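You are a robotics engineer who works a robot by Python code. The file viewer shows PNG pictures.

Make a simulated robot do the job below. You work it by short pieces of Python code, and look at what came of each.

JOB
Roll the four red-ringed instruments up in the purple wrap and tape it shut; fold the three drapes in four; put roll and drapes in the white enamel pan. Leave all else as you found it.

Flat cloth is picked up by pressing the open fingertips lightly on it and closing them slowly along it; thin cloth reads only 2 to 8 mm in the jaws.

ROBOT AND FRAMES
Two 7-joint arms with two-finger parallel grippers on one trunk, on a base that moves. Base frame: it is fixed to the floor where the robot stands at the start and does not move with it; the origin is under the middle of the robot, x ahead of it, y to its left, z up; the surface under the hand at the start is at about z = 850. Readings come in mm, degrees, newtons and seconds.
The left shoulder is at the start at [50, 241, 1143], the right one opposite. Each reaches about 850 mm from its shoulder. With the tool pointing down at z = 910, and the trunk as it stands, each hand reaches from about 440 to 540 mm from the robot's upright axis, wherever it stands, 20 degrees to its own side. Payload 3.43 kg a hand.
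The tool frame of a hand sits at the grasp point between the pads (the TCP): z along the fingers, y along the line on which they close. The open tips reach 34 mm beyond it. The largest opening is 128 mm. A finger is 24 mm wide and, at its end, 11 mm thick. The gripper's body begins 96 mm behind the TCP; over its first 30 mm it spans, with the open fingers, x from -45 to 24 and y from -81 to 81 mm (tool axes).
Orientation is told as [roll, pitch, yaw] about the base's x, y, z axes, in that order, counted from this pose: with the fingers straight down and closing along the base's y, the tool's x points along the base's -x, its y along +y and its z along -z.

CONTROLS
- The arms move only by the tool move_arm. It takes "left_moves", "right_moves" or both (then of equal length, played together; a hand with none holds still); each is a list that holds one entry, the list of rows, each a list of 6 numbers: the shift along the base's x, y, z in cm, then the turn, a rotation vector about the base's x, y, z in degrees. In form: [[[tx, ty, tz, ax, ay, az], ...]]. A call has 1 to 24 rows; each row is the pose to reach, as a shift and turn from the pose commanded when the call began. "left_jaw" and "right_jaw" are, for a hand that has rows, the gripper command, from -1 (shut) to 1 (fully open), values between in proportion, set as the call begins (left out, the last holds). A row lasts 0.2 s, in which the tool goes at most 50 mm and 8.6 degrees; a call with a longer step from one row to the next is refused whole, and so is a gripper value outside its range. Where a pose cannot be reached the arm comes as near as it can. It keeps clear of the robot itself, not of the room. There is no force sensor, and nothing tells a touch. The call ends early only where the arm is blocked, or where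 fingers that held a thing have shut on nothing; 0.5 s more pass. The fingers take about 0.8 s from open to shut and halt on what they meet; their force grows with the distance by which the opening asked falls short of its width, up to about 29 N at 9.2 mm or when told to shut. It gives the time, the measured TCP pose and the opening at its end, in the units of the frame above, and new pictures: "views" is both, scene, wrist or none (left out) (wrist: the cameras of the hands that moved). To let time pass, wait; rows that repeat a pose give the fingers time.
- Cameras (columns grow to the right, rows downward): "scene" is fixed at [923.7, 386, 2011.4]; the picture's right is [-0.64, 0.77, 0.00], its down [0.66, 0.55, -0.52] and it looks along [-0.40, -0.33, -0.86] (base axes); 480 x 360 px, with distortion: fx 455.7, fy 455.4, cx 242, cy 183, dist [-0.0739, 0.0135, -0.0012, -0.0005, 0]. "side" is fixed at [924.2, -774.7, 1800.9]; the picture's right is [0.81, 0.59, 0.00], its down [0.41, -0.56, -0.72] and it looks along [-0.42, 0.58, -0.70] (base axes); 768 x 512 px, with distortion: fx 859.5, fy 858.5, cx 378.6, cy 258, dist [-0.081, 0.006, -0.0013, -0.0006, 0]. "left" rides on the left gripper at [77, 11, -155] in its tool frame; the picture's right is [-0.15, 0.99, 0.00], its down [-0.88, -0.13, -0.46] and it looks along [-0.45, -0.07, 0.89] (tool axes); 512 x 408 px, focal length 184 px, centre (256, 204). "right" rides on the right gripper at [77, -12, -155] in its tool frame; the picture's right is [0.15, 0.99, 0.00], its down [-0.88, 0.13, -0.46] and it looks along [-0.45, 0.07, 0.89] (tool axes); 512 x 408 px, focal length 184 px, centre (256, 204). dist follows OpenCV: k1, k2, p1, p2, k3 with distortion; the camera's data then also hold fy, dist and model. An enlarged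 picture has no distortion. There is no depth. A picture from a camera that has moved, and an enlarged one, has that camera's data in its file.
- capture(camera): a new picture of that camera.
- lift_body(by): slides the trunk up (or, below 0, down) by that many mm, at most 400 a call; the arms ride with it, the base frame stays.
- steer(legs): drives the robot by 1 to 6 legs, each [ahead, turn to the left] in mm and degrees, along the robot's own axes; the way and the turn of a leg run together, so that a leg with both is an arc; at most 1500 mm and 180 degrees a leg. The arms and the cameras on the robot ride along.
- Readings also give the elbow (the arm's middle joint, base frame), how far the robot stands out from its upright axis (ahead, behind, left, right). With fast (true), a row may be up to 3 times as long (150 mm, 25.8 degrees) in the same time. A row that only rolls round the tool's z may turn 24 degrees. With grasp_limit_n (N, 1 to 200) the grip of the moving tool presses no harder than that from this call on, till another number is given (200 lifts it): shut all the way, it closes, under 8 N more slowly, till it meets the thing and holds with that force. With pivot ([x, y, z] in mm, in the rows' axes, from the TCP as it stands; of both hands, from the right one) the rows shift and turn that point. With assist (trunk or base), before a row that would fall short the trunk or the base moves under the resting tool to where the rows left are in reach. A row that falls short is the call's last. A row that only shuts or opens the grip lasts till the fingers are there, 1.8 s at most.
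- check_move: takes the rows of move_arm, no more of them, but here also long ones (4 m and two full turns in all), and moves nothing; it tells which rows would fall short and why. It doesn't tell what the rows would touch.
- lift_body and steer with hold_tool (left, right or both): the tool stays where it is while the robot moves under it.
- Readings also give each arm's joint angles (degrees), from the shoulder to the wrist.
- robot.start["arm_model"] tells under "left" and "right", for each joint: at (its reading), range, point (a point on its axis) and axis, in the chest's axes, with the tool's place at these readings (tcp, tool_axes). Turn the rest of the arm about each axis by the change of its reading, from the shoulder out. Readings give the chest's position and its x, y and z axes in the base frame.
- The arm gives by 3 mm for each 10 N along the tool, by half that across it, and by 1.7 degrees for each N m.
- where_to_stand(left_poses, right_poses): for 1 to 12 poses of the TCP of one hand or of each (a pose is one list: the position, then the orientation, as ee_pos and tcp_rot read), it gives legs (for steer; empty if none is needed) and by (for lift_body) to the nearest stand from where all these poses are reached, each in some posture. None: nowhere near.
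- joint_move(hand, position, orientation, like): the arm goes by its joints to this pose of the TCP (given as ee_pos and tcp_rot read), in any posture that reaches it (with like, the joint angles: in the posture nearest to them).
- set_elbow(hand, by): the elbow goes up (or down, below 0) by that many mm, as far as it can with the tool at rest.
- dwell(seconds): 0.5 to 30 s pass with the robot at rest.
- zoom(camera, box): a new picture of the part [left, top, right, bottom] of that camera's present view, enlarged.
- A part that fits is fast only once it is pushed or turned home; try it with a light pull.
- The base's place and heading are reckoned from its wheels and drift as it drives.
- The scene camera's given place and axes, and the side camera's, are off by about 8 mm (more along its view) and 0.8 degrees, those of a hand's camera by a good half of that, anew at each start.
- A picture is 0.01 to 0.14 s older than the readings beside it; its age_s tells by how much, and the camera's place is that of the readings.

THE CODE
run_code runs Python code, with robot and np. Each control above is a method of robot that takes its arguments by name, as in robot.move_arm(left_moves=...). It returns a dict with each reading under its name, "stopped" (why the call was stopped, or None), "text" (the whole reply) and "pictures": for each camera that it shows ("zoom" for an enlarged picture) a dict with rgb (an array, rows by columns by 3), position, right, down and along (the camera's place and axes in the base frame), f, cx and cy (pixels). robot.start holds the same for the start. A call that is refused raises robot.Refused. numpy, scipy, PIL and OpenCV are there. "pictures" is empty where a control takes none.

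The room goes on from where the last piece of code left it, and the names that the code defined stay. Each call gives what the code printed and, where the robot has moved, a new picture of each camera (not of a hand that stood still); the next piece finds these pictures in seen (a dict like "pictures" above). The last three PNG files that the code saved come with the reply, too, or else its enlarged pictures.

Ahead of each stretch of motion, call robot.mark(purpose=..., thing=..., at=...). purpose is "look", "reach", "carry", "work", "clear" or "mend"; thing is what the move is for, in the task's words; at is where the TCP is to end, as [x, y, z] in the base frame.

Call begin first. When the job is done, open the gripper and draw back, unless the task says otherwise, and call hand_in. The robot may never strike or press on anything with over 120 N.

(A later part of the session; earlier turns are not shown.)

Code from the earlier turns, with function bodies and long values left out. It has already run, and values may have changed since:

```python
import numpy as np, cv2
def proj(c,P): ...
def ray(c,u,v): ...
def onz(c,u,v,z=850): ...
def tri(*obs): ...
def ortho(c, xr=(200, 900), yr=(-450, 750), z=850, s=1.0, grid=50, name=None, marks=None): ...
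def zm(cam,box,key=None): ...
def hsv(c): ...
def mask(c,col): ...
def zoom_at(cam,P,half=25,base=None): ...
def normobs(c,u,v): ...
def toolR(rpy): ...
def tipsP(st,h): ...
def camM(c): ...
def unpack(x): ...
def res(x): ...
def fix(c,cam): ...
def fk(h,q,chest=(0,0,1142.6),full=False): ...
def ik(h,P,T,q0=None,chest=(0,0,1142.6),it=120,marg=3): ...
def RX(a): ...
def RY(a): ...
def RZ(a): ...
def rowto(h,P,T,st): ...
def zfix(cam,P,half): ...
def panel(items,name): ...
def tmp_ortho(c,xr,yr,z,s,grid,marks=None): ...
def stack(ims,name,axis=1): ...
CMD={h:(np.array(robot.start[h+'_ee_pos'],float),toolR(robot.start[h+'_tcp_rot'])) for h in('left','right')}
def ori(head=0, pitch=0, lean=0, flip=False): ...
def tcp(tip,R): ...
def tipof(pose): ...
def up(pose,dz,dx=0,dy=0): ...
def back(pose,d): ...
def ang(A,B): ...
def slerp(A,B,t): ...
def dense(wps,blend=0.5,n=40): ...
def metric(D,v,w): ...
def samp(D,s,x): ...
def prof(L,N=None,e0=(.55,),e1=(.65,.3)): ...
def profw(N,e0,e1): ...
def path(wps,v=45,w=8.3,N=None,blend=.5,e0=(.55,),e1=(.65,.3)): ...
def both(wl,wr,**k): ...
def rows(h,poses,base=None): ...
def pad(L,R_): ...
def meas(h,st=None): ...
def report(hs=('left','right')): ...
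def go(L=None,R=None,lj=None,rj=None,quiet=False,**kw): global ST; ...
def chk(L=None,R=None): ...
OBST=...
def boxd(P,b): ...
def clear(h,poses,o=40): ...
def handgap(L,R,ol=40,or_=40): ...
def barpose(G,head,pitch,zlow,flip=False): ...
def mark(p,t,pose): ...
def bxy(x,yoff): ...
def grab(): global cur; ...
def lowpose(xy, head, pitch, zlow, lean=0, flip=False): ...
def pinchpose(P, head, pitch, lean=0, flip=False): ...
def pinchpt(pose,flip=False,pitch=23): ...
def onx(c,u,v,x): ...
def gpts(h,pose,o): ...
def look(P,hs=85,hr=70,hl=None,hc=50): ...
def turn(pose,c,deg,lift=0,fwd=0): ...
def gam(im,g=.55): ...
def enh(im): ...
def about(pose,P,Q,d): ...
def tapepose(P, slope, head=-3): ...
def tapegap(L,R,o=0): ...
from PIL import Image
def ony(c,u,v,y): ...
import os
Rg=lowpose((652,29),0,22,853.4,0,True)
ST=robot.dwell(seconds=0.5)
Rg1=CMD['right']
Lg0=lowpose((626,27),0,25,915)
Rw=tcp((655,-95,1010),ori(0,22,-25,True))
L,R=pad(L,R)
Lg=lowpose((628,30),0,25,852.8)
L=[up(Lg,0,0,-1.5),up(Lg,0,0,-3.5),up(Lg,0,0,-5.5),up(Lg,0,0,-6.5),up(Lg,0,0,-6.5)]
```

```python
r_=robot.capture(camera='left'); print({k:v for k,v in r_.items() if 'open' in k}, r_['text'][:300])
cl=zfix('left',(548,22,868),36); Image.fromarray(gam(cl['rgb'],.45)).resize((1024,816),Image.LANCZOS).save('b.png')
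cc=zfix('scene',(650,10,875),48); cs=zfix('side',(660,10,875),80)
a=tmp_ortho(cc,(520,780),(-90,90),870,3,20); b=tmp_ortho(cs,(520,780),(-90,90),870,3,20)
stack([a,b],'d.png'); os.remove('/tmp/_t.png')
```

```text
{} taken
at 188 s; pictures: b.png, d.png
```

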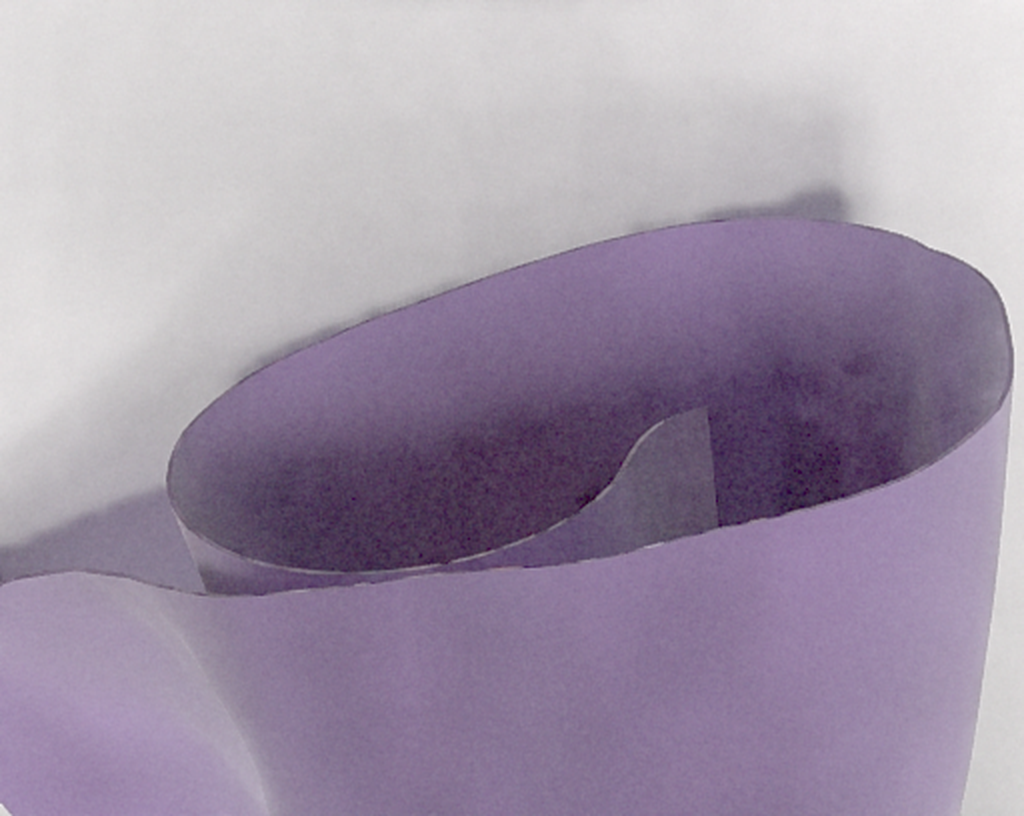

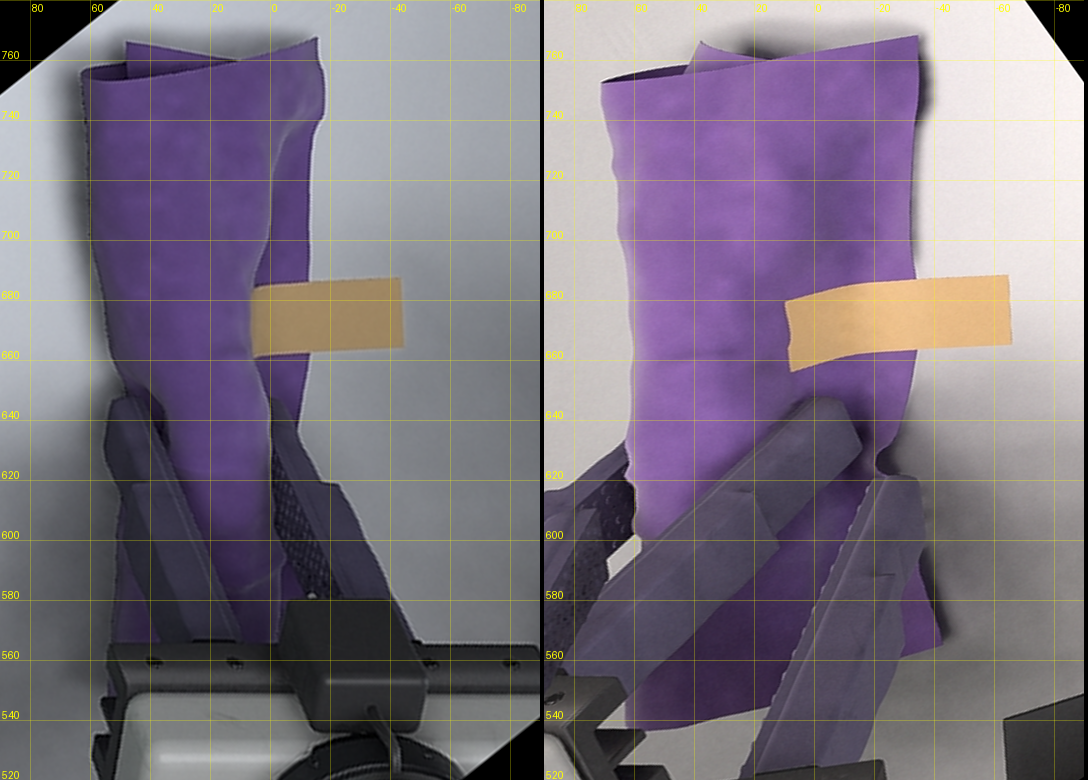

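```python
L0=CMD['left']
L=path([L0,up(L0,25,0,-8),up(L0,62,-4,-12)],v=14)
handgap(L,[CMD['right']],38,60)
if 'every row' in chk(L):
    mark('work','roll: lift it to close the tape round it',L[-1])
    go(L)
    grab(); look((655,0,915),70,80,80,48)
```

```text
handgap (np.float64(30.1), 6, 'body', 'fing')
chk 7 every row is in reach
STOPPED stopped in row 7 (left hand): the held thing left the tool; the commanded pose is now the measured one clock: 194.8
left_ee_pos: [618.9, 11.1, 951.0]
left_tcp_rot: [0.2, -24.8, -0.2]
left_opening: 27.4
left_joint angles: [99.8, 7.4, -101.2, 69.6, -100.0, 72.9, -115.0]
left_elbow: [356.0, 262.0, 1191.0]
right_ee_pos: [642.5, -108.9, 1038.9]
right_tcp_rot: [-26.7, 19.8, 170.3]
right_opening: 59.9
right_joint angles: [106.1, 31.0, -99.3, 72.9, -73.5, 60.6, 45.5]
right_elbow: [316.0, -384.0, 1216.0]
left joints allow a turn about the tool's z of: [50.0, -310.0]
trunk travel left (down, up): [-314.0, 87.0]
robot x, y, heading: [1.7, 2.0, -0.2]
stands out: [670.0, 280.0, 330.0, 450.0]
chest position: [0.1, -0.2, 1142.6]
chest axes: [[1.0, 0.0, 0.0], [0.0, 1.0, 0.0002], [0.0, -0.0002, 1.0]]
stopped in row 7 (left hand): the held thing left the tool; the commanded pose is now the measured one
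  left tip [633.2  11.2 920.1] err [ 0.2 -0.4  0.3] 0.3 open 27.4 q [100, 7, -101, 70, -100, 73, -115]
  right tip [ 655.2  -95.6 1010.3] err [ 0.2 -0.6  0.3] 0.0 open 59.9 q [106, 31, -99, 73, -74, 61, 46]
Traceback (most recent call last):
  File "code110", line 6, in <module>
    go(L)
    ~~^^^
  File "code10", line 77, in go
    print('STOPPED',ST['stopped'],ST['text']); report(); raise RuntimeError('stopped')
                                                         ^^^^^^^^^^^^^^^^^^^^^^^^^^^^^
RuntimeError: stopped
at 195 s; pictures: scene, left, side
```

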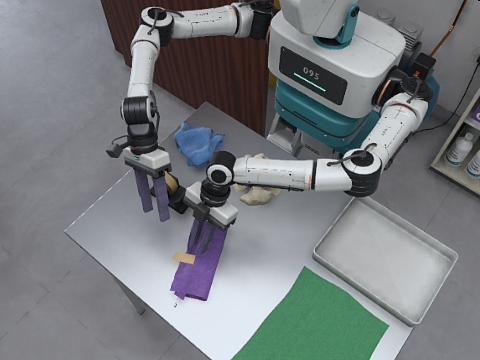

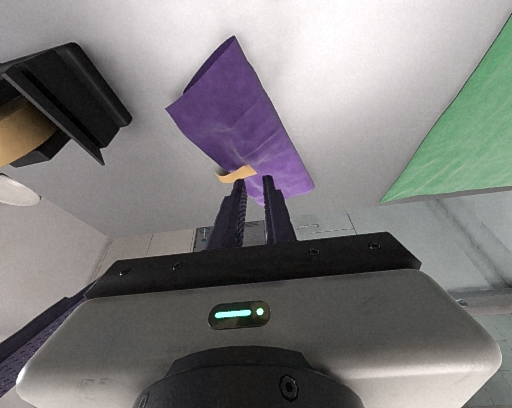

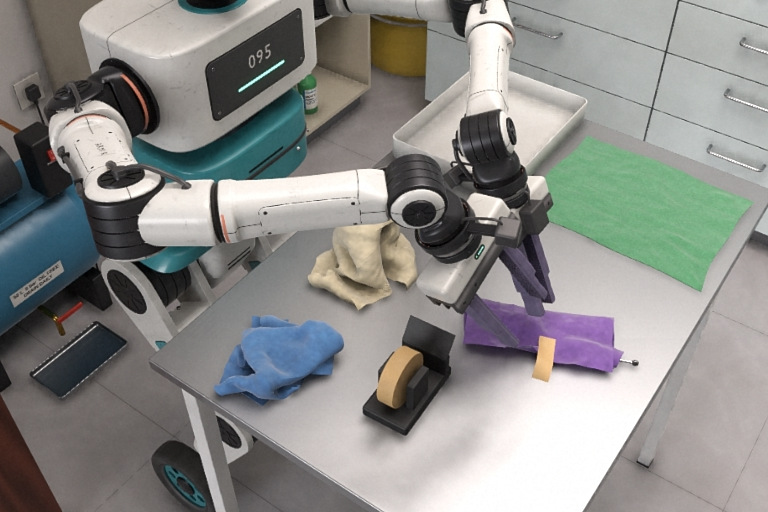

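```python
CMD['left']=meas('left')
grab()
r_=robot.check_move(left_moves=[[[0,0,0,0,0,0]]]); print(r_['text'])
cs=zfix('side',(660,30,865),80); cc=zfix('scene',(660,30,865),55); cl=zfix('left',(640,30,865),100); cr=zfix('right',(660,30,865),70)
Image.fromarray(cs['rgb']).save('a.png'); stack([cc['rgb'],gam(cl['rgb'],.7),cr['rgb']],'b.png')
a=tmp_ortho(cc,(510,810),(-80,130),865,2.8,20); b=tmp_ortho(cs,(510,810),(-80,130),865,2.8,20)
stack([a,b],'d.png'); os.remove('/tmp/_t.png')
```

```text
every row is in reach
at 195 s; pictures: scene, left, side, a.png, b.png, d.png
```

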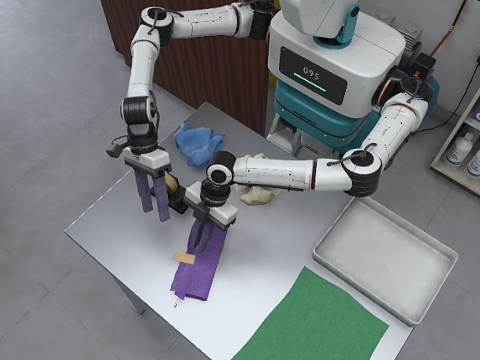

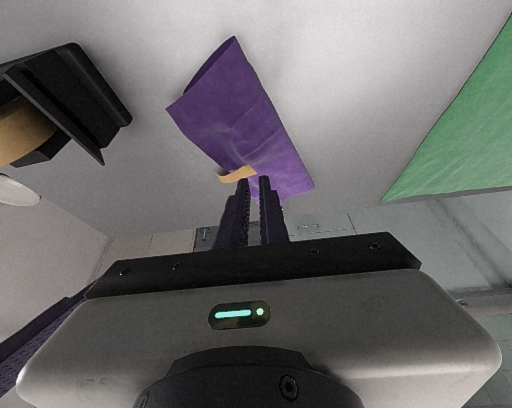

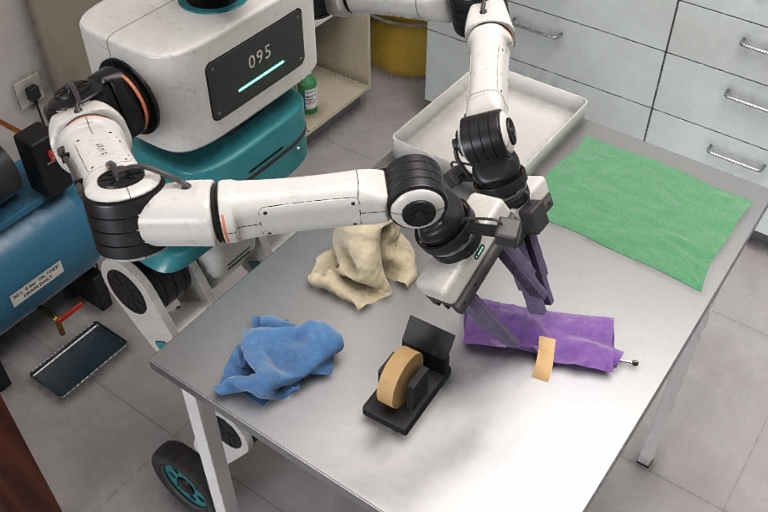

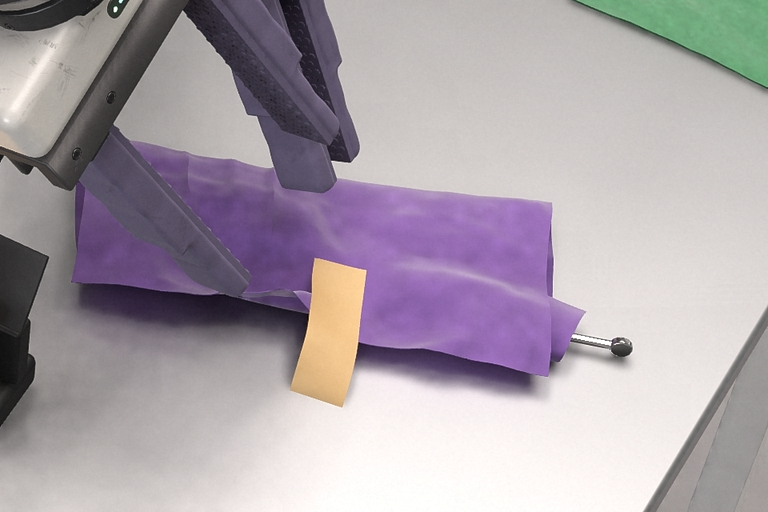

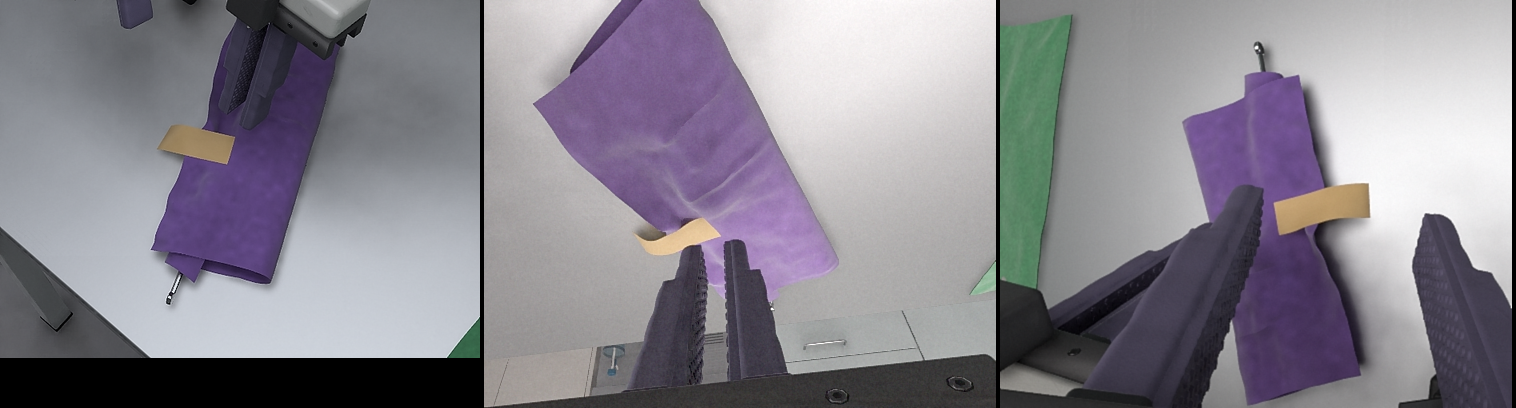

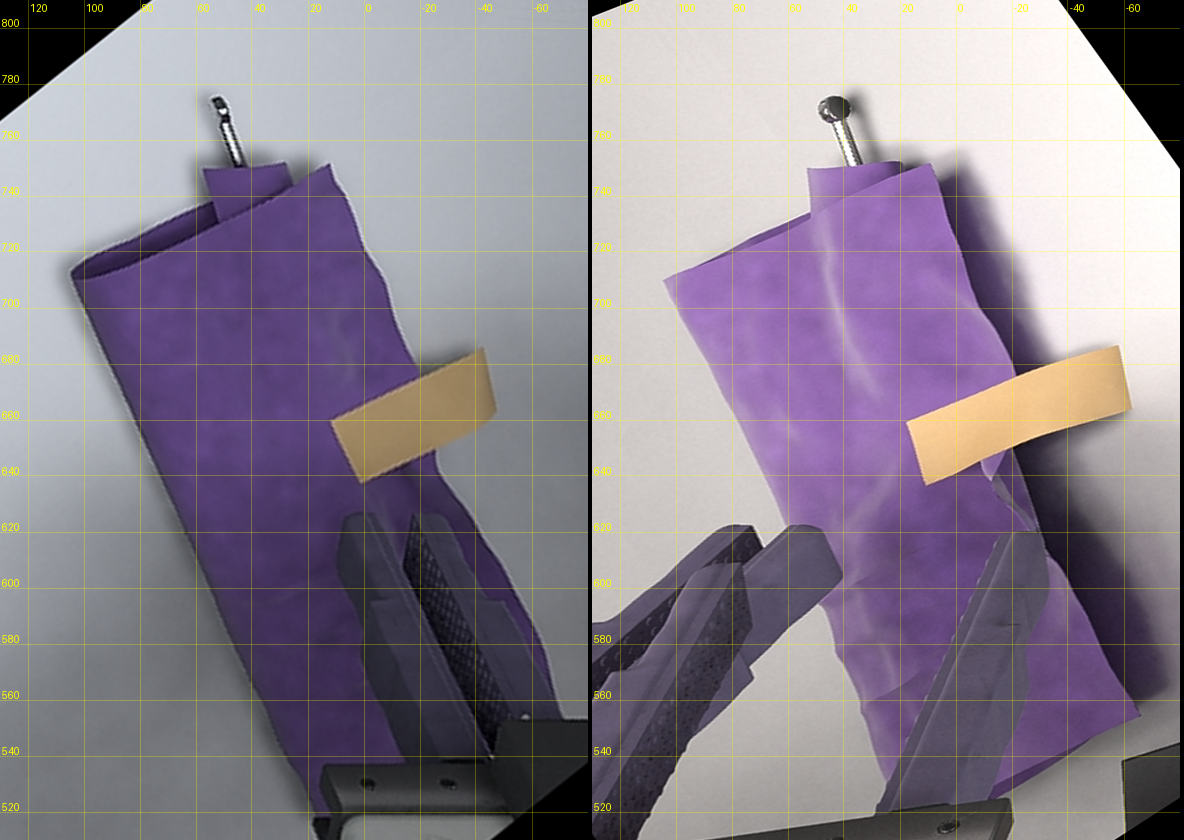

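```python
P=(630,-25,868)
cs=zfix('side',P,42); cc=zfix('scene',P,30); cl=zfix('left',P,45); cr=zfix('right',P,36)
Image.fromarray(cs['rgb']).save('a.png'); stack([gam(cl['rgb'],.7),gam(cr['rgb'],.8)],'b.png')
def edge_pts(c,xr=(545,755),z=865):
    m=(mask(c,'purple')|mask(c,'tape'))
    return m
for h,p,l in [(21,30,-30),(10,30,-30),(21,25,-40),(10,35,-45),(21,35,-20),(0,35,-35)]:
    t_=robot.check_move(left_moves=[rows('left',[pinchpose((622,-22,868),h,p,l)])])['text']; print(h,p,l,t_[:100])
```

```text
21 30 -30 left hand would fall short: row 1 (row 1: the arm would meet the robot's body; short by 32.0 mm and 
10 30 -30 left hand would fall short: row 1 (row 1: the arm would meet the robot's body; short by 23.0 mm and 
21 25 -40 left hand would fall short: row 1 (row 1: the arm would meet the robot's body; short by 45.0 mm and 
10 35 -45 left hand would fall short: row 1 (row 1: the arm would meet the robot's body; short by 39.0 mm and 
21 35 -20 left hand would fall short: row 1 (row 1: the arm would meet the robot's body; short by 17.0 mm and 
0 35 -35 left hand would fall short: row 1 (row 1: the arm would meet the robot's body; short by 15.0 mm and
at 195 s; pictures: scene, side, a.png, b.png
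```

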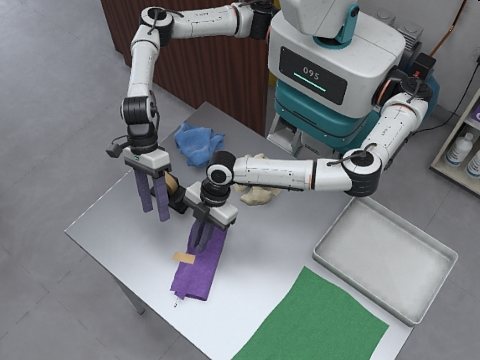

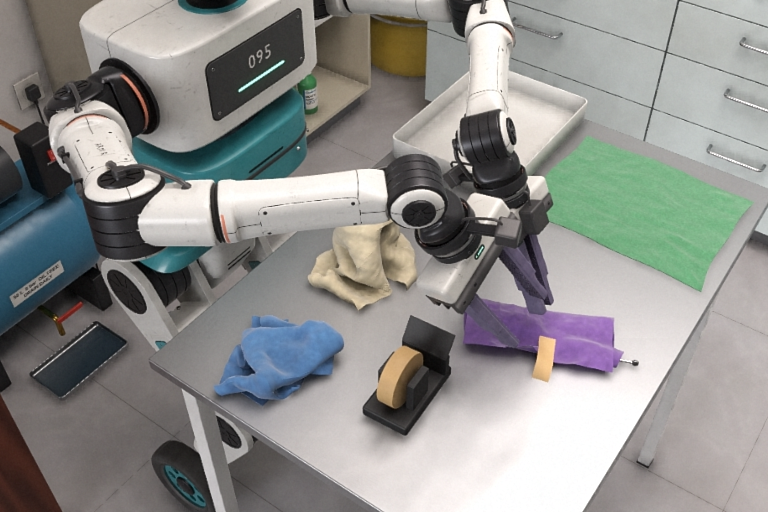

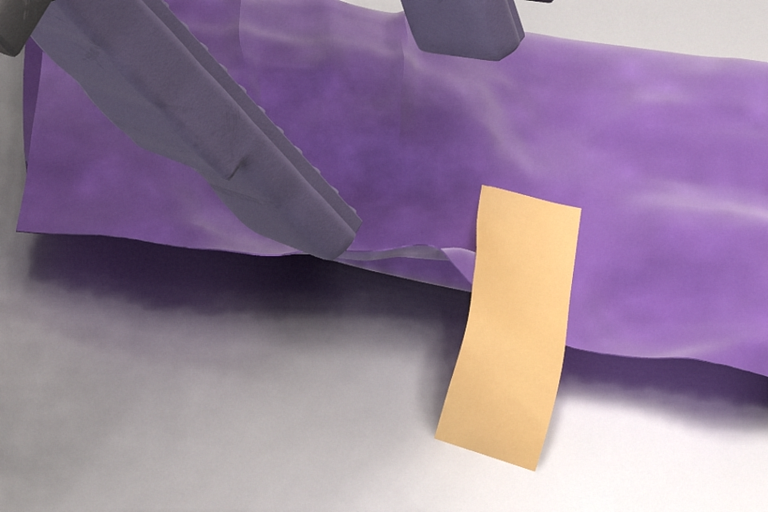

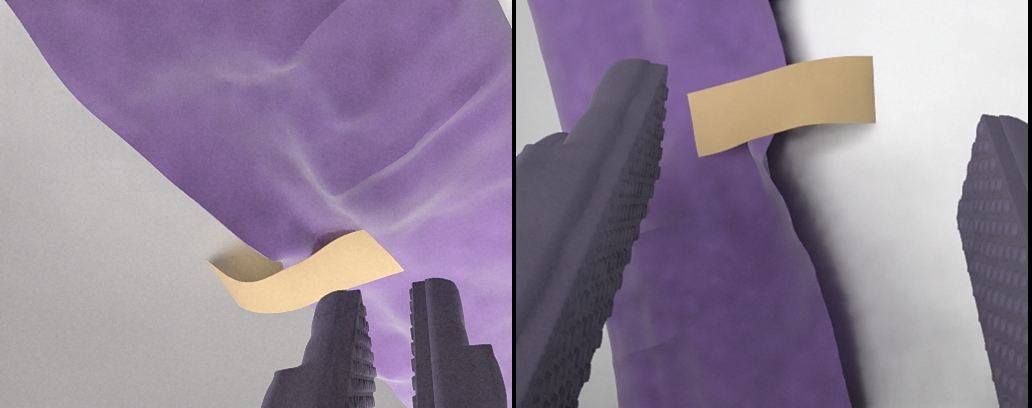

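```python
cs=zfix('side',(655,0,865),72); cc=zfix('scene',(655,0,865),50)
def hem(c,z,xs,yr=(-90,60),s=4):
    im=ortho(c,xr=(540,770),yr=yr,z=z,s=s); m=mask({'rgb':im},'purple')
    out=[]
    for x in xs:
        i=int((770-x)*s); row=m[i-1:i+2].mean(0)>.6
        row=cv2.morphologyEx(row[None].astype(np.uint8),cv2.MORPH_OPEN,np.ones((1,9),np.uint8))[0]
        j=np.where(row)[0]; out.append(yr[1]-(j.max()+1)/s if len(j) else np.nan)
    return np.array(out)
xs=np.arange(560,751,10)
a=hem(cc,865,xs); b=hem(cs,865,xs)
for x,ya,yb in zip(xs,a,b):
    h=(yb-ya)/1.16; print(x,round(ya,1),round(yb,1),'z',round(865+h,1),'y',round(ya+.35*h,1))
A=tmp_ortho(cc,(540,780),(-80,80),865,3.6,10); B=tmp_ortho(cs,(540,780),(-80,80),865,3.6,10)
stack([A,B],'d.png'); os.remove('/tmp/_t.png')
```

```text
560 nan -62.8 z nan y nan
570 25.0 -56.2 z 795.0 y 0.5
580 23.2 -51.2 z 800.8 y 0.8
590 13.2 -46.8 z 813.3 y -4.9
600 16.5 -7.2 z 844.5 y 9.3
610 16.8 -11.0 z 841.1 y 8.4
620 12.5 -21.0 z 836.1 y 2.4
630 -15.0 -26.5 z 855.1 y -18.5
640 -26.5 -23.0 z 868.0 y -25.4
650 8.0 15.2 z 871.2 y 10.2
660 11.8 17.0 z 869.5 y 13.3
670 -8.0 -7.8 z 865.2 y -7.9
680 -18.2 -20.5 z 863.1 y -18.9
690 -13.2 -25.5 z 854.4 y -16.9
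700 -9.8 -20.2 z 855.9 y -12.9
710 -7.0 -16.2 z 857.0 y -9.8
720 -0.8 -12.0 z 855.3 y -4.1
730 2.8 -8.0 z 855.7 y -0.5
740 7.0 -4.0 z 855.5 y 3.7
750 12.0 8.8 z 862.2 y 11.0
at 195 s; pictures: d.png
```

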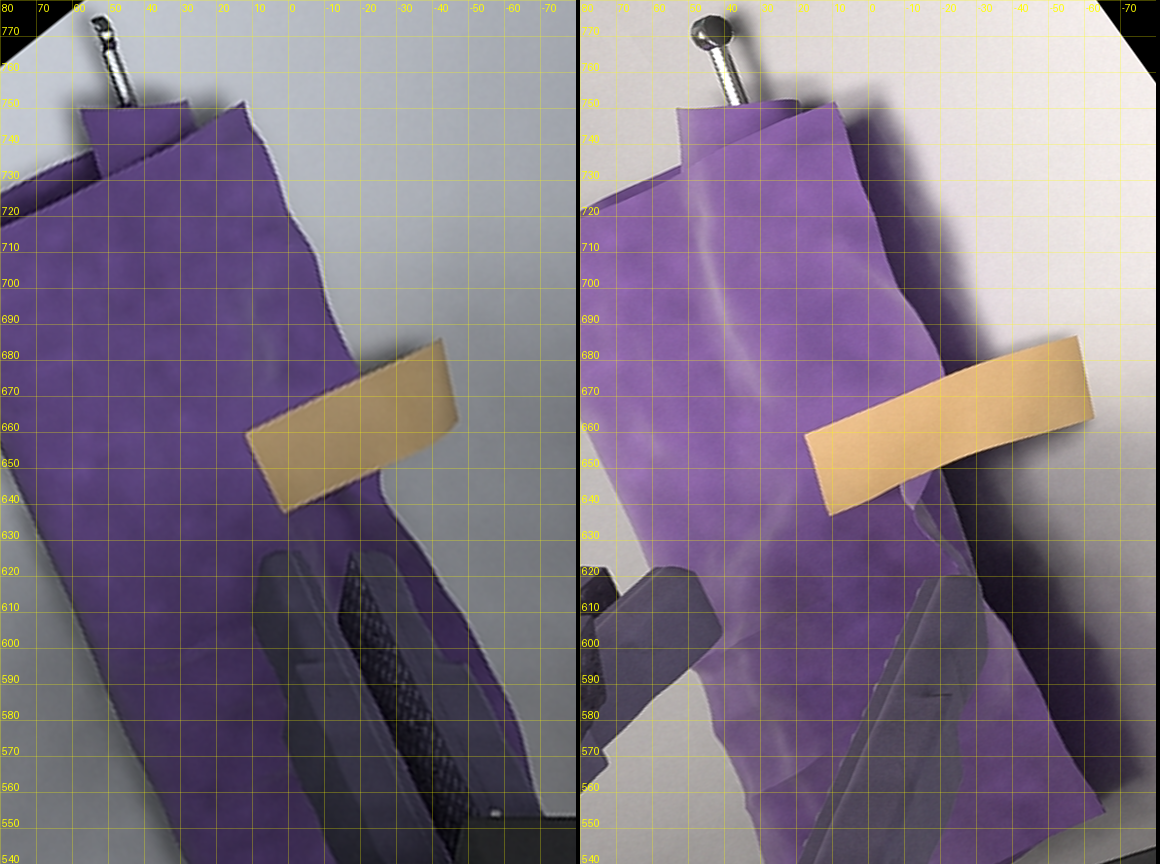

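```python
H=np.array([603,-44.5,876.]); hd=29; nn=np.array([-np.sin(np.radians(hd)),np.cos(np.radians(hd)),0])
for h,p,l in [(27,12,-45),(27,18,-45),(27,15,-50),(22,12,-48),(27,8,-42)]:
    g=tcp(H+18*nn,ori(h,p,l,True))
    t_=robot.check_move(right_moves=[rows('right',[g])])['text']; print(h,p,l,t_[:100]); clear('right',[g],40)
for h,p,l,P in [(27,30,0,(572,15,950)),(27,35,10,(562,50,945)),(27,40,20,(550,85,925)),(27,45,25,(540,100,905))]:
    g=tcp(P,ori(h,p,l,True))
    t_=robot.check_move(right_moves=[rows('right',[g])])['text']; print(h,p,l,P,t_[:100])
```

```text
27 12 -45 every row is in reach
right clear {'fing-table': (2.0, 0), 'fing-disp': (29.2, 0), 'body-disp': (0.5, 0)}
27 18 -45 every row is in reach
right clear {'fing-table': (1.2, 0), 'fing-disp': (20.1, 0), 'body-disp': (0.0, 0), 'wrist-disp': (24.5, 0)}
27 15 -50 every row is in reach
right clear {'fing-table': (-0.0, 0), 'fing-disp': (20.6, 0), 'body-disp': (0.0, 0), 'wrist-disp': (23.2, 0)}
22 12 -48 every row is in reach
right clear {'fing-table': (1.0, 0), 'fing-disp': (22.8, 0), 'body-disp': (0.0, 0), 'wrist-disp': (25.3, 0)}
27 8 -42 every row is in reach
right clear {'fing-table': (3.7, 0), 'body-disp': (10.5, 0)}
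27 30 0 (572, 15, 950) right hand would fall short: row 1 (row 1: the arm would meet the other arm; short by 78.0 mm and 18
27 35 10 (562, 50, 945) right hand would fall short: row 1 (row 1: the arm would meet the other arm; short by 125.0 mm and 2
27 40 20 (550, 85, 925) right hand would fall short: row 1 (row 1: the arm would meet the other arm; short by 172.0 mm and 3
27 45 25 (540, 100, 905) right hand would fall short: row 1 (row 1: the arm would meet the other arm; short by 197.0 mm and 4
at 195 s; pictures: scene, side
```

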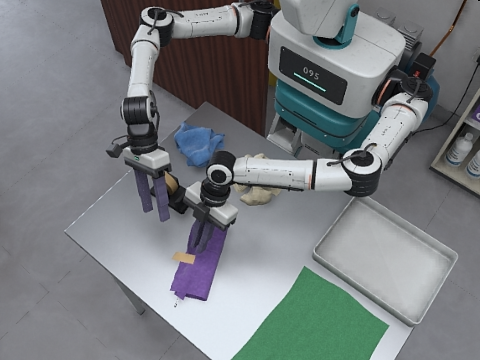

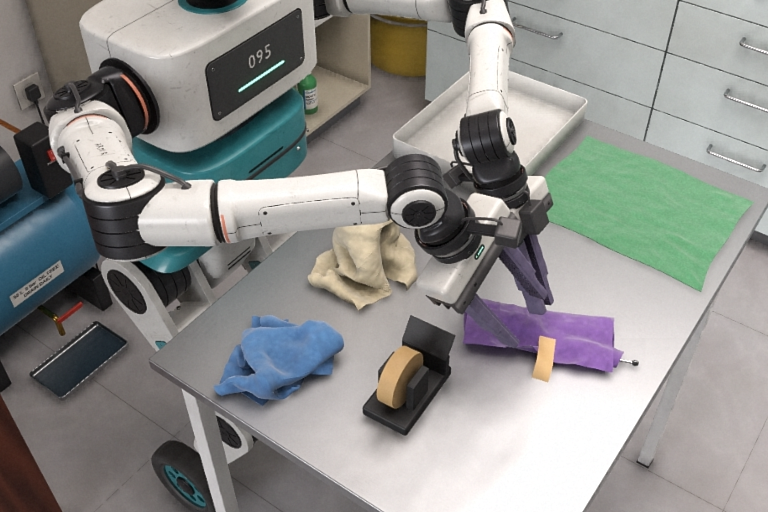

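```python
H=np.array([614,-38,877.]); hd=29; nn=np.array([-np.sin(np.radians(hd)),np.cos(np.radians(hd)),0])
g=tcp(H+17*nn,ori(30,8,-44,True))
g0=up(g,6,*(-26*nn[:2]))
Lk=tcp((600,215,990),ori(10,25,12))
L=path([CMD['left'],up(CMD['left'],35,-5,40),Lk],v=42)
R=[CMD['right']]*2+path([CMD['right'],up(g0,45,12,-10),g0,g],v=28,w=7)
L,R=pad(L,R); print(len(R)); handgap(L,R,28,45); clear('right',R,40)
if 'every row' in chk(L,R):
    mark('mend','purple wrap: take the long flap by its hem',g)
    go(L,R,lj=28,rj=40)
    grab(); look((615,-25,872),50,70,None,34)
```

```text
12
handgap (np.float64(37.9), 0, 'body', 'fing')
right clear {'fing-table': (4.0, 11), 'body-disp': (25.7, 11)}
chk 12 right hand would fall short: row 8, 9, 10, 11, 12 (row 8: the arm is stretched; short by 8.0 mm and 4.0 degrees; no clear posture reaches the last pose from here; it does with the base 100.0 mm ahead and 0.0 to the left; it does with the tool turned by [5.0, -9.0, -10.0] degrees about the base axes; with assist the robot looks for a place from which the rows are in reach)
at 195 s; pictures: scene, side
```

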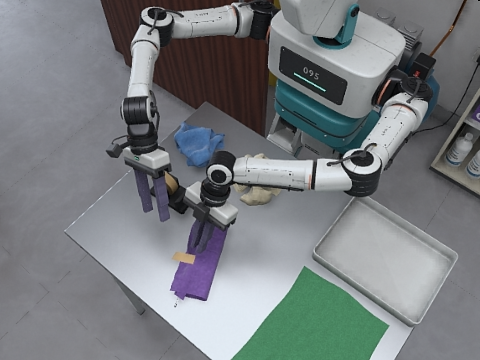

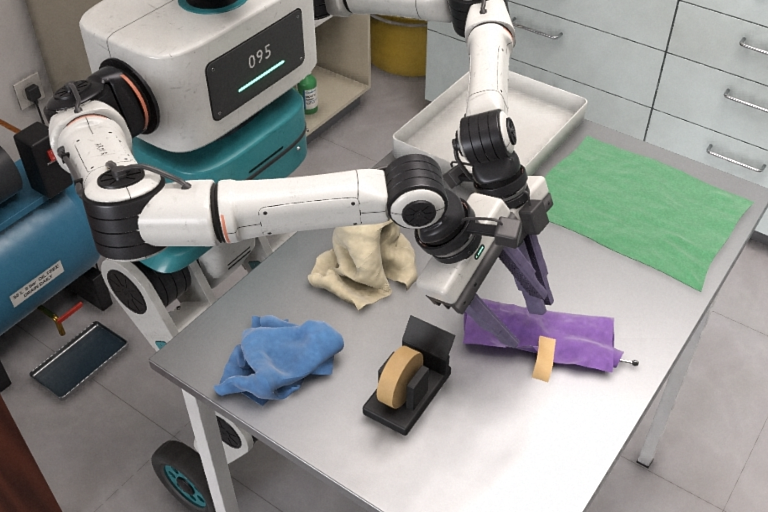

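```python
def dclear(h,poses,o,n='disp'):
    return min(boxd(P,OBST[n]) for p in poses for P in gpts(h,p,o).values())
for h,p,l in [(28,12,-42),(26,11,-42),(24,10,-42),(28,13,-40),(22,9,-44),(30,14,-42)]:
    g=tcp(H+17*nn,ori(h,p,l,True)); g0=up(g,10,*(-24*nn[:2]))
    t_=robot.check_move(right_moves=[rows('right',[up(g0,40,5,-5),g0,g])])['text']; print(h,p,l,round(dclear('right',[g0,g],40),1),t_[:110])
```

```text
28 12 -42 13.0 every row is in reach
26 11 -42 11.9 every row is in reach
24 10 -42 11.0 every row is in reach
28 13 -40 11.0 every row is in reach
22 9 -44 9.2 every row is in reach
30 14 -42 12.0 every row is in reach
at 195 s; pictures: scene, side
```

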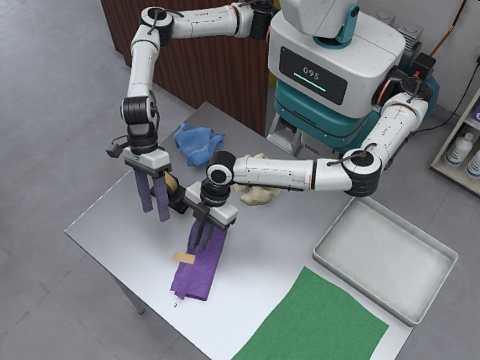

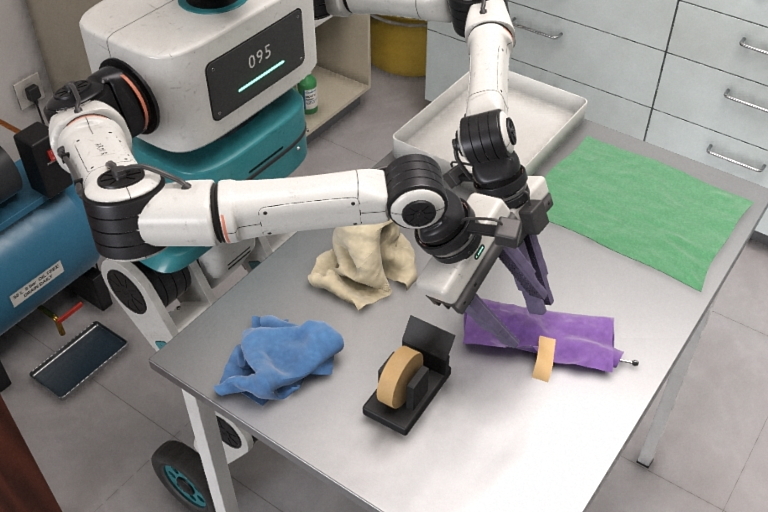

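```python
g=tcp(H+17*nn,ori(28,12,-42,True)); g0=up(g,5,*(-15*nn[:2]))
L=path([CMD['left'],up(CMD['left'],35,-5,40),Lk],v=42)
R=[CMD['right']]*2+path([CMD['right'],up(g0,45,8,-4),g0,g],v=26,w=7)
L,R=pad(L,R); print(len(R)); handgap(L,R,28,45); clear('right',R,40)
if 'every row' in chk(L,R):
    mark('mend','purple wrap: take the long flap by its hem',g)
    go(L,R,lj=28,rj=40)
    grab(); look((615,-25,872),50,70,60,34)
```

```text
12
handgap (np.float64(37.9), 0, 'body', 'fing')
right clear {'fing-table': (4.1, 11), 'body-disp': (13.0, 11)}
chk 12 every row is in reach
t 198.3 rows 12 chest z 1142.6
  left tip [600.4 214.8 989.8] err [ 0.4 -0.2 -0.2] 0.2 open 27.8 q [105, 48, -95, 96, -95, 72, -117]
  right tip [605.9 -23.4 877. ] err [ 0.1 -0.3 -0.1] 0.2 open 40.0 q [82, 14, -86, 35, -53, 79, -9]
at 200 s; pictures: scene, right, left, side, a.png, b.png
```

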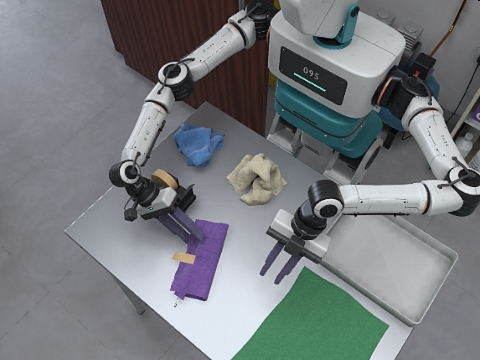

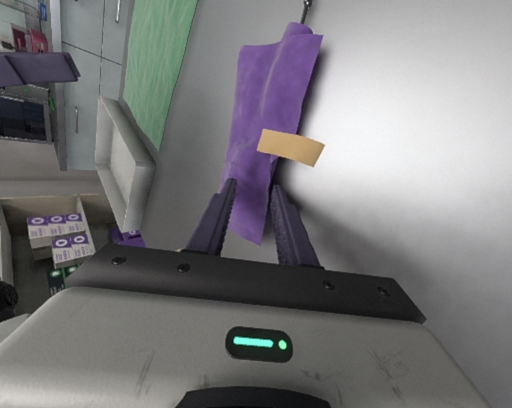

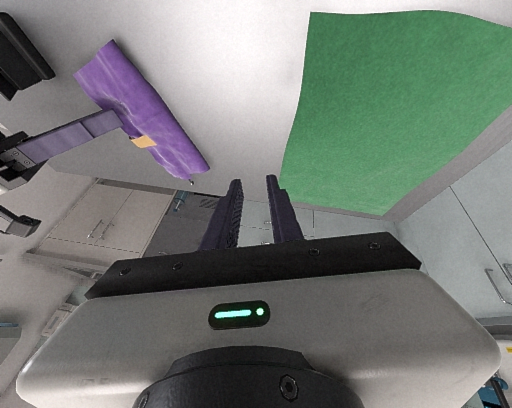

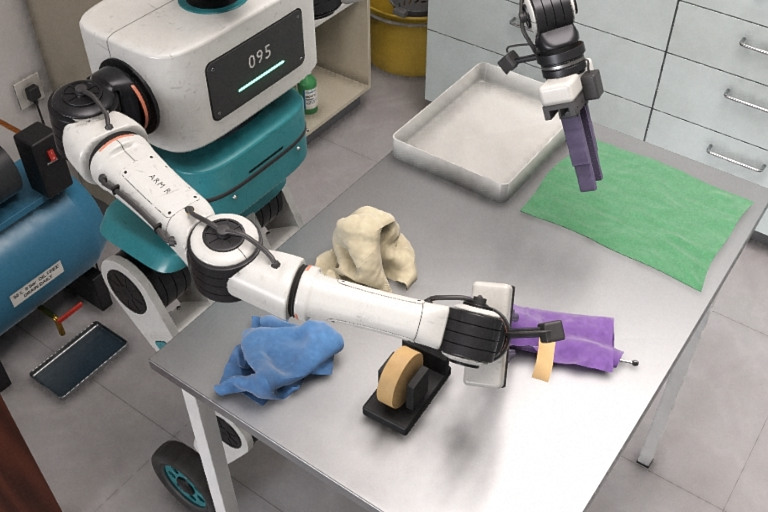

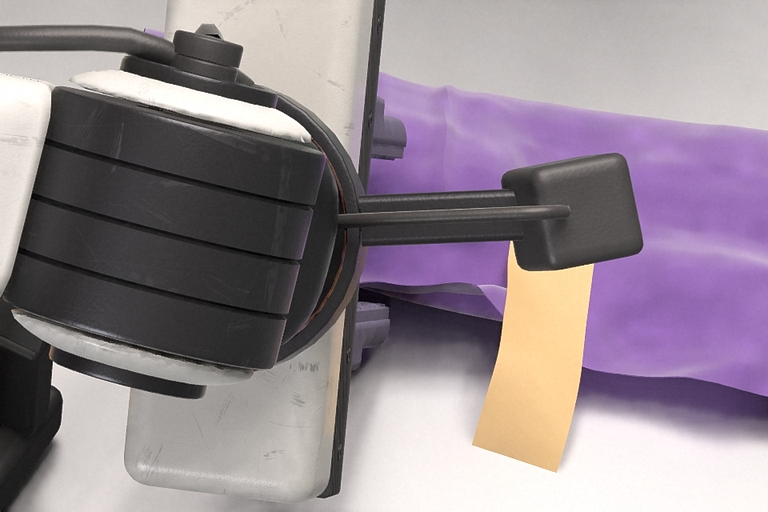

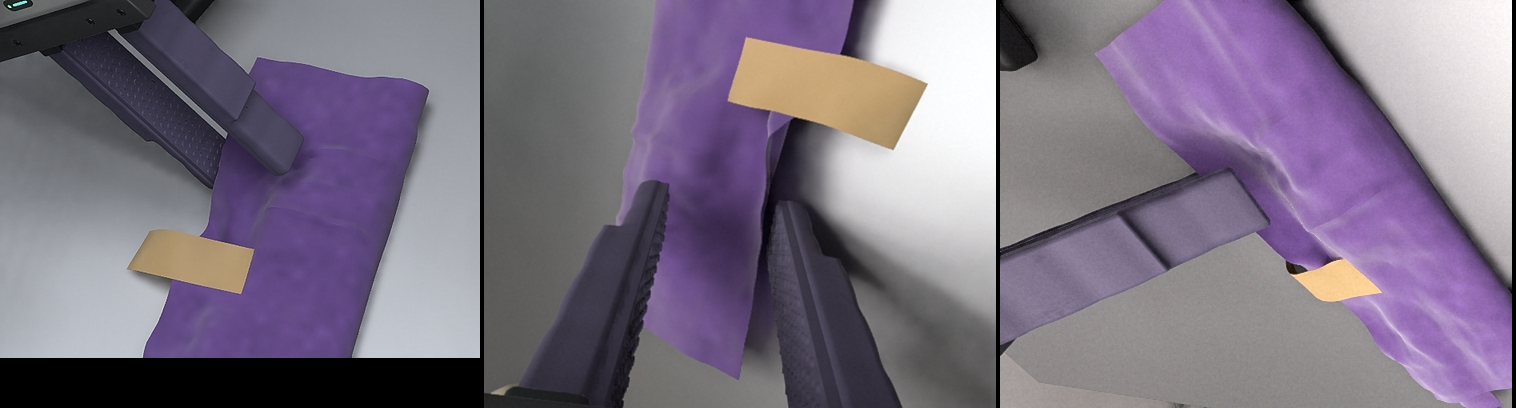

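```python
g1=up(g,4,*(-1*nn[:2]))
go(None,[g1],rj=0,grasp_limit_n=26)
go(None,[g1]) if ST['right_opening']>6 else None
grab(); look((615,-25,875),50,70,60,34)
```

```text
t 201.5 rows 1 chest z 1142.6
  right tip [606.8 -25.  881.1] err [ 0.6 -1.   0.1] 0.3 open 3.7 q [82, 14, -86, 34, -53, 79, -8]
at 202 s; pictures: scene, right, side, a.png, b.png
```

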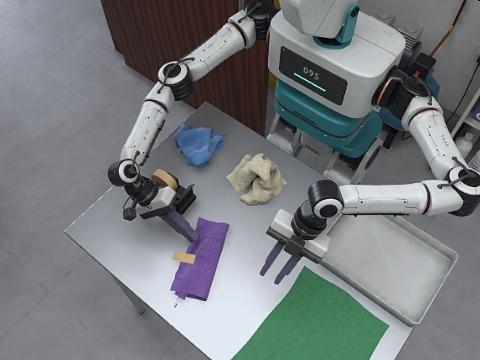

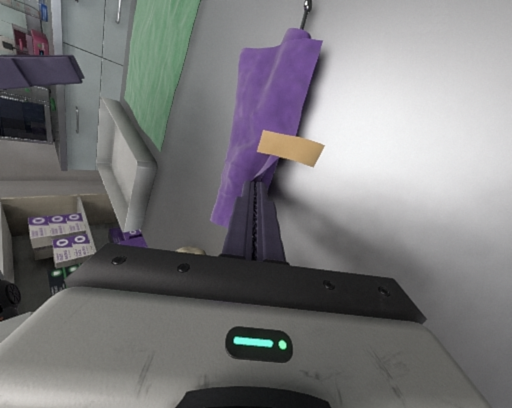

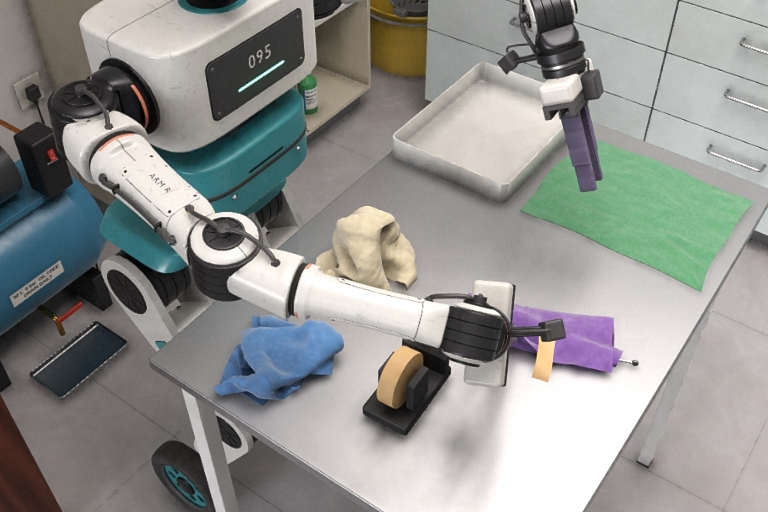

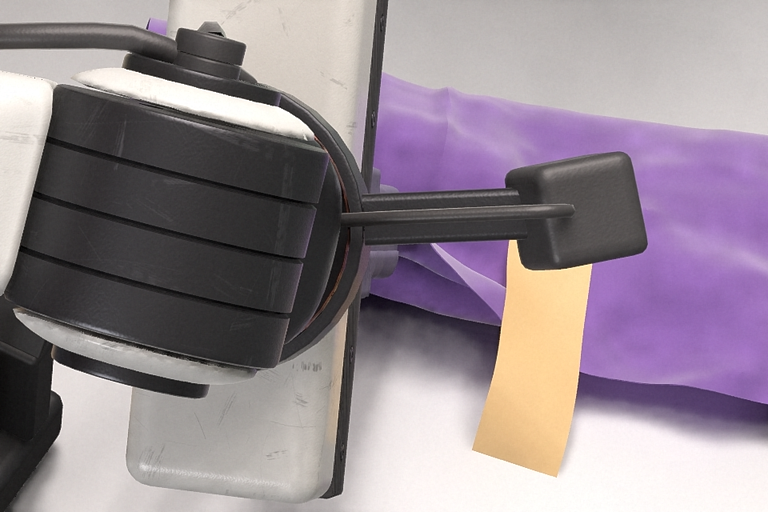

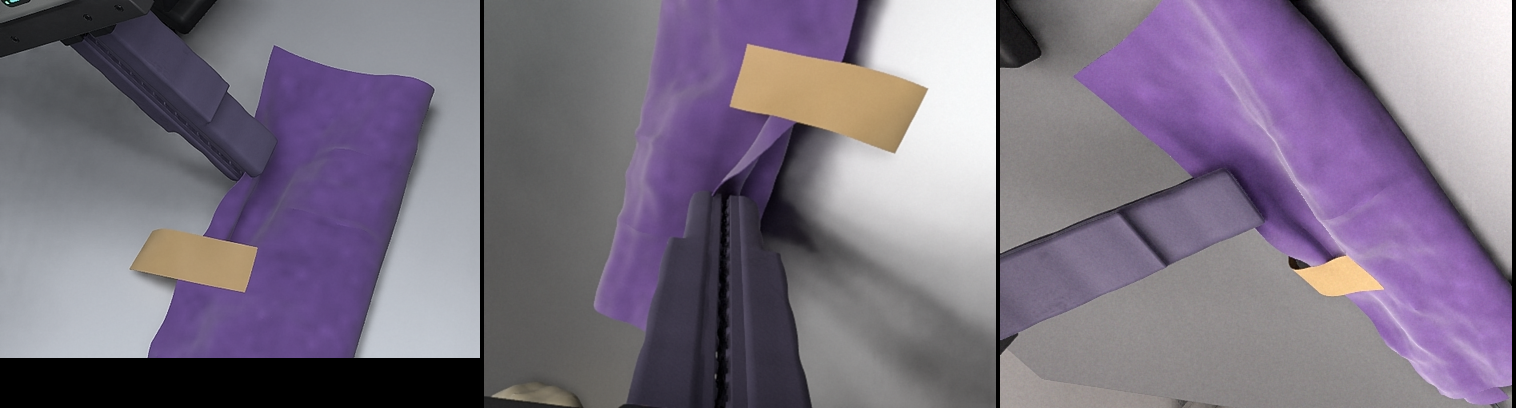

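```python
g2=tcp((603,-22,936),ori(27,16,-24,True))
R=path([CMD['right'],tcp((609,-29,908),ori(28,13,-35,True)),g2],v=13,w=5)
if 'every row' in chk(None,R):
    clear('right',R,3)
    mark('mend','tape: peel its end off the table',g2)
    go(None,R)
    grab(); look((640,0,890),80,90,70,52)
```

```text
chk 7 every row is in reach
right clear {'fing-table': (26.4, 0), 'body-disp': (18.4, 0)}
t 203.4 rows 7 chest z 1142.6
  right tip [603.  -22.2 936.5] err [ 0.  -0.2  0.4] 0.2 open 1.5 q [95, 21, -94, 62, -65, 69, 14]
at 204 s; pictures: scene, right, side, a.png, b.png
```

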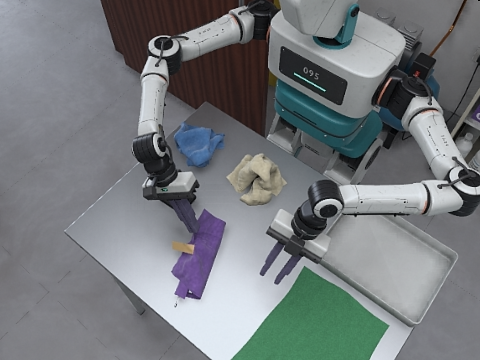

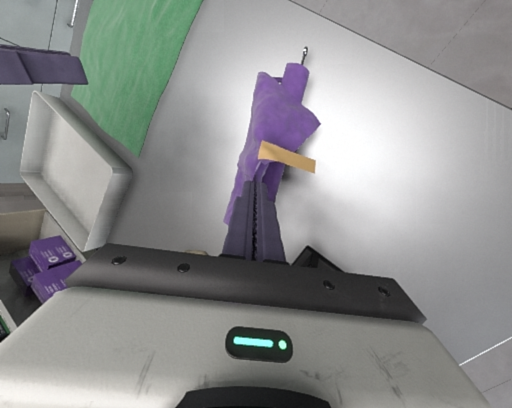

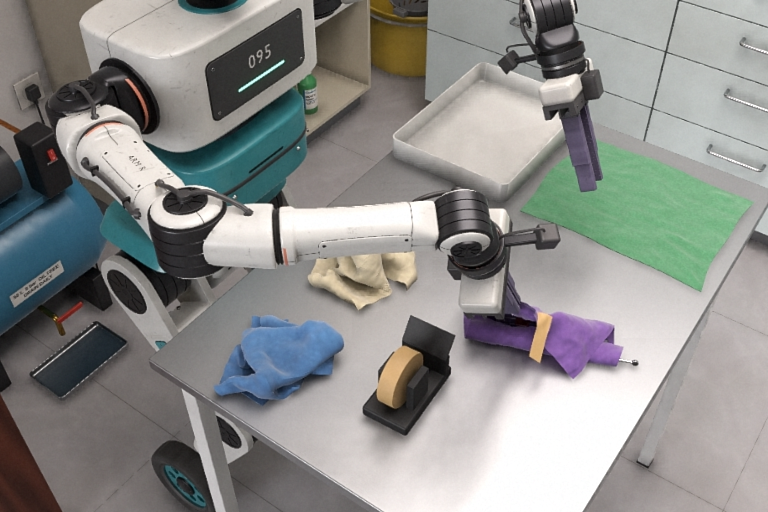

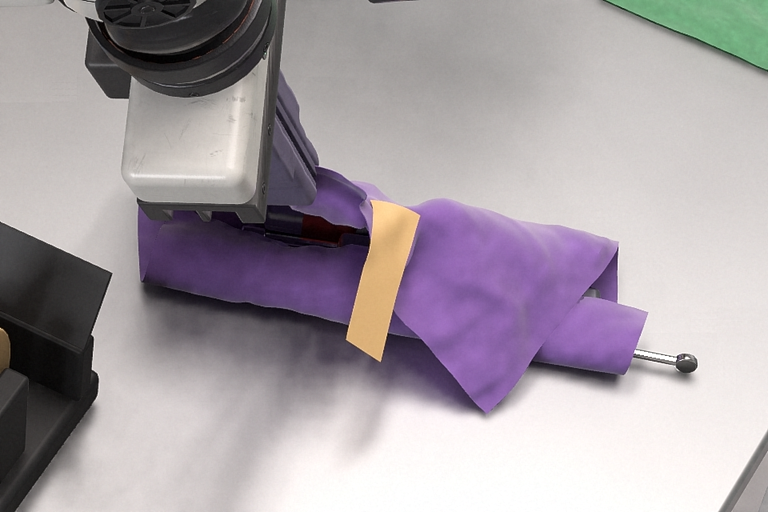

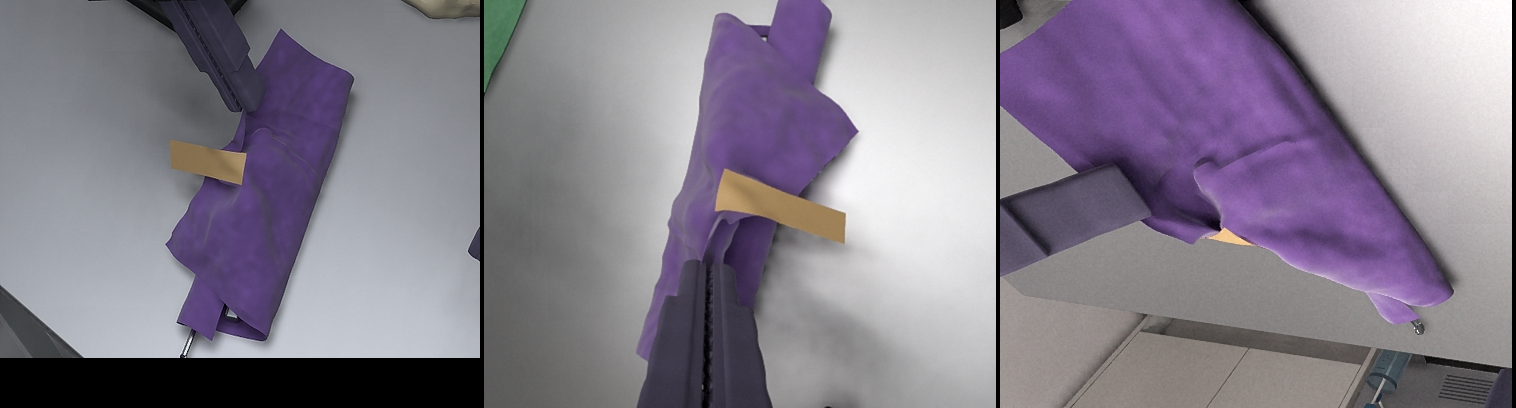

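```python
for e in [((548,100,915),25,42,25),((548,95,920),25,42,18),((550,88,925),27,42,12),((552,80,930),27,40,8)]:
    P,h,p,l=e
    wr=[CMD['right'],tcp((586,15,962),ori(27,26,-10,True)),tcp((565,58,955),ori(27,36,l*.5,True)),tcp(P,ori(h,p,l,True))]
    R=path(wr,v=36,w=8.3,e1=(.8,))
    if 'every row' in chk(None,R): break
handgap([CMD['left']],R,28,3); clear('right',R,3)
```

```text
chk 8 every row is in reach
handgap (np.float64(18.3), 7, 'cam', 'cam')
right clear {}
at 204 s; pictures: scene, side
```

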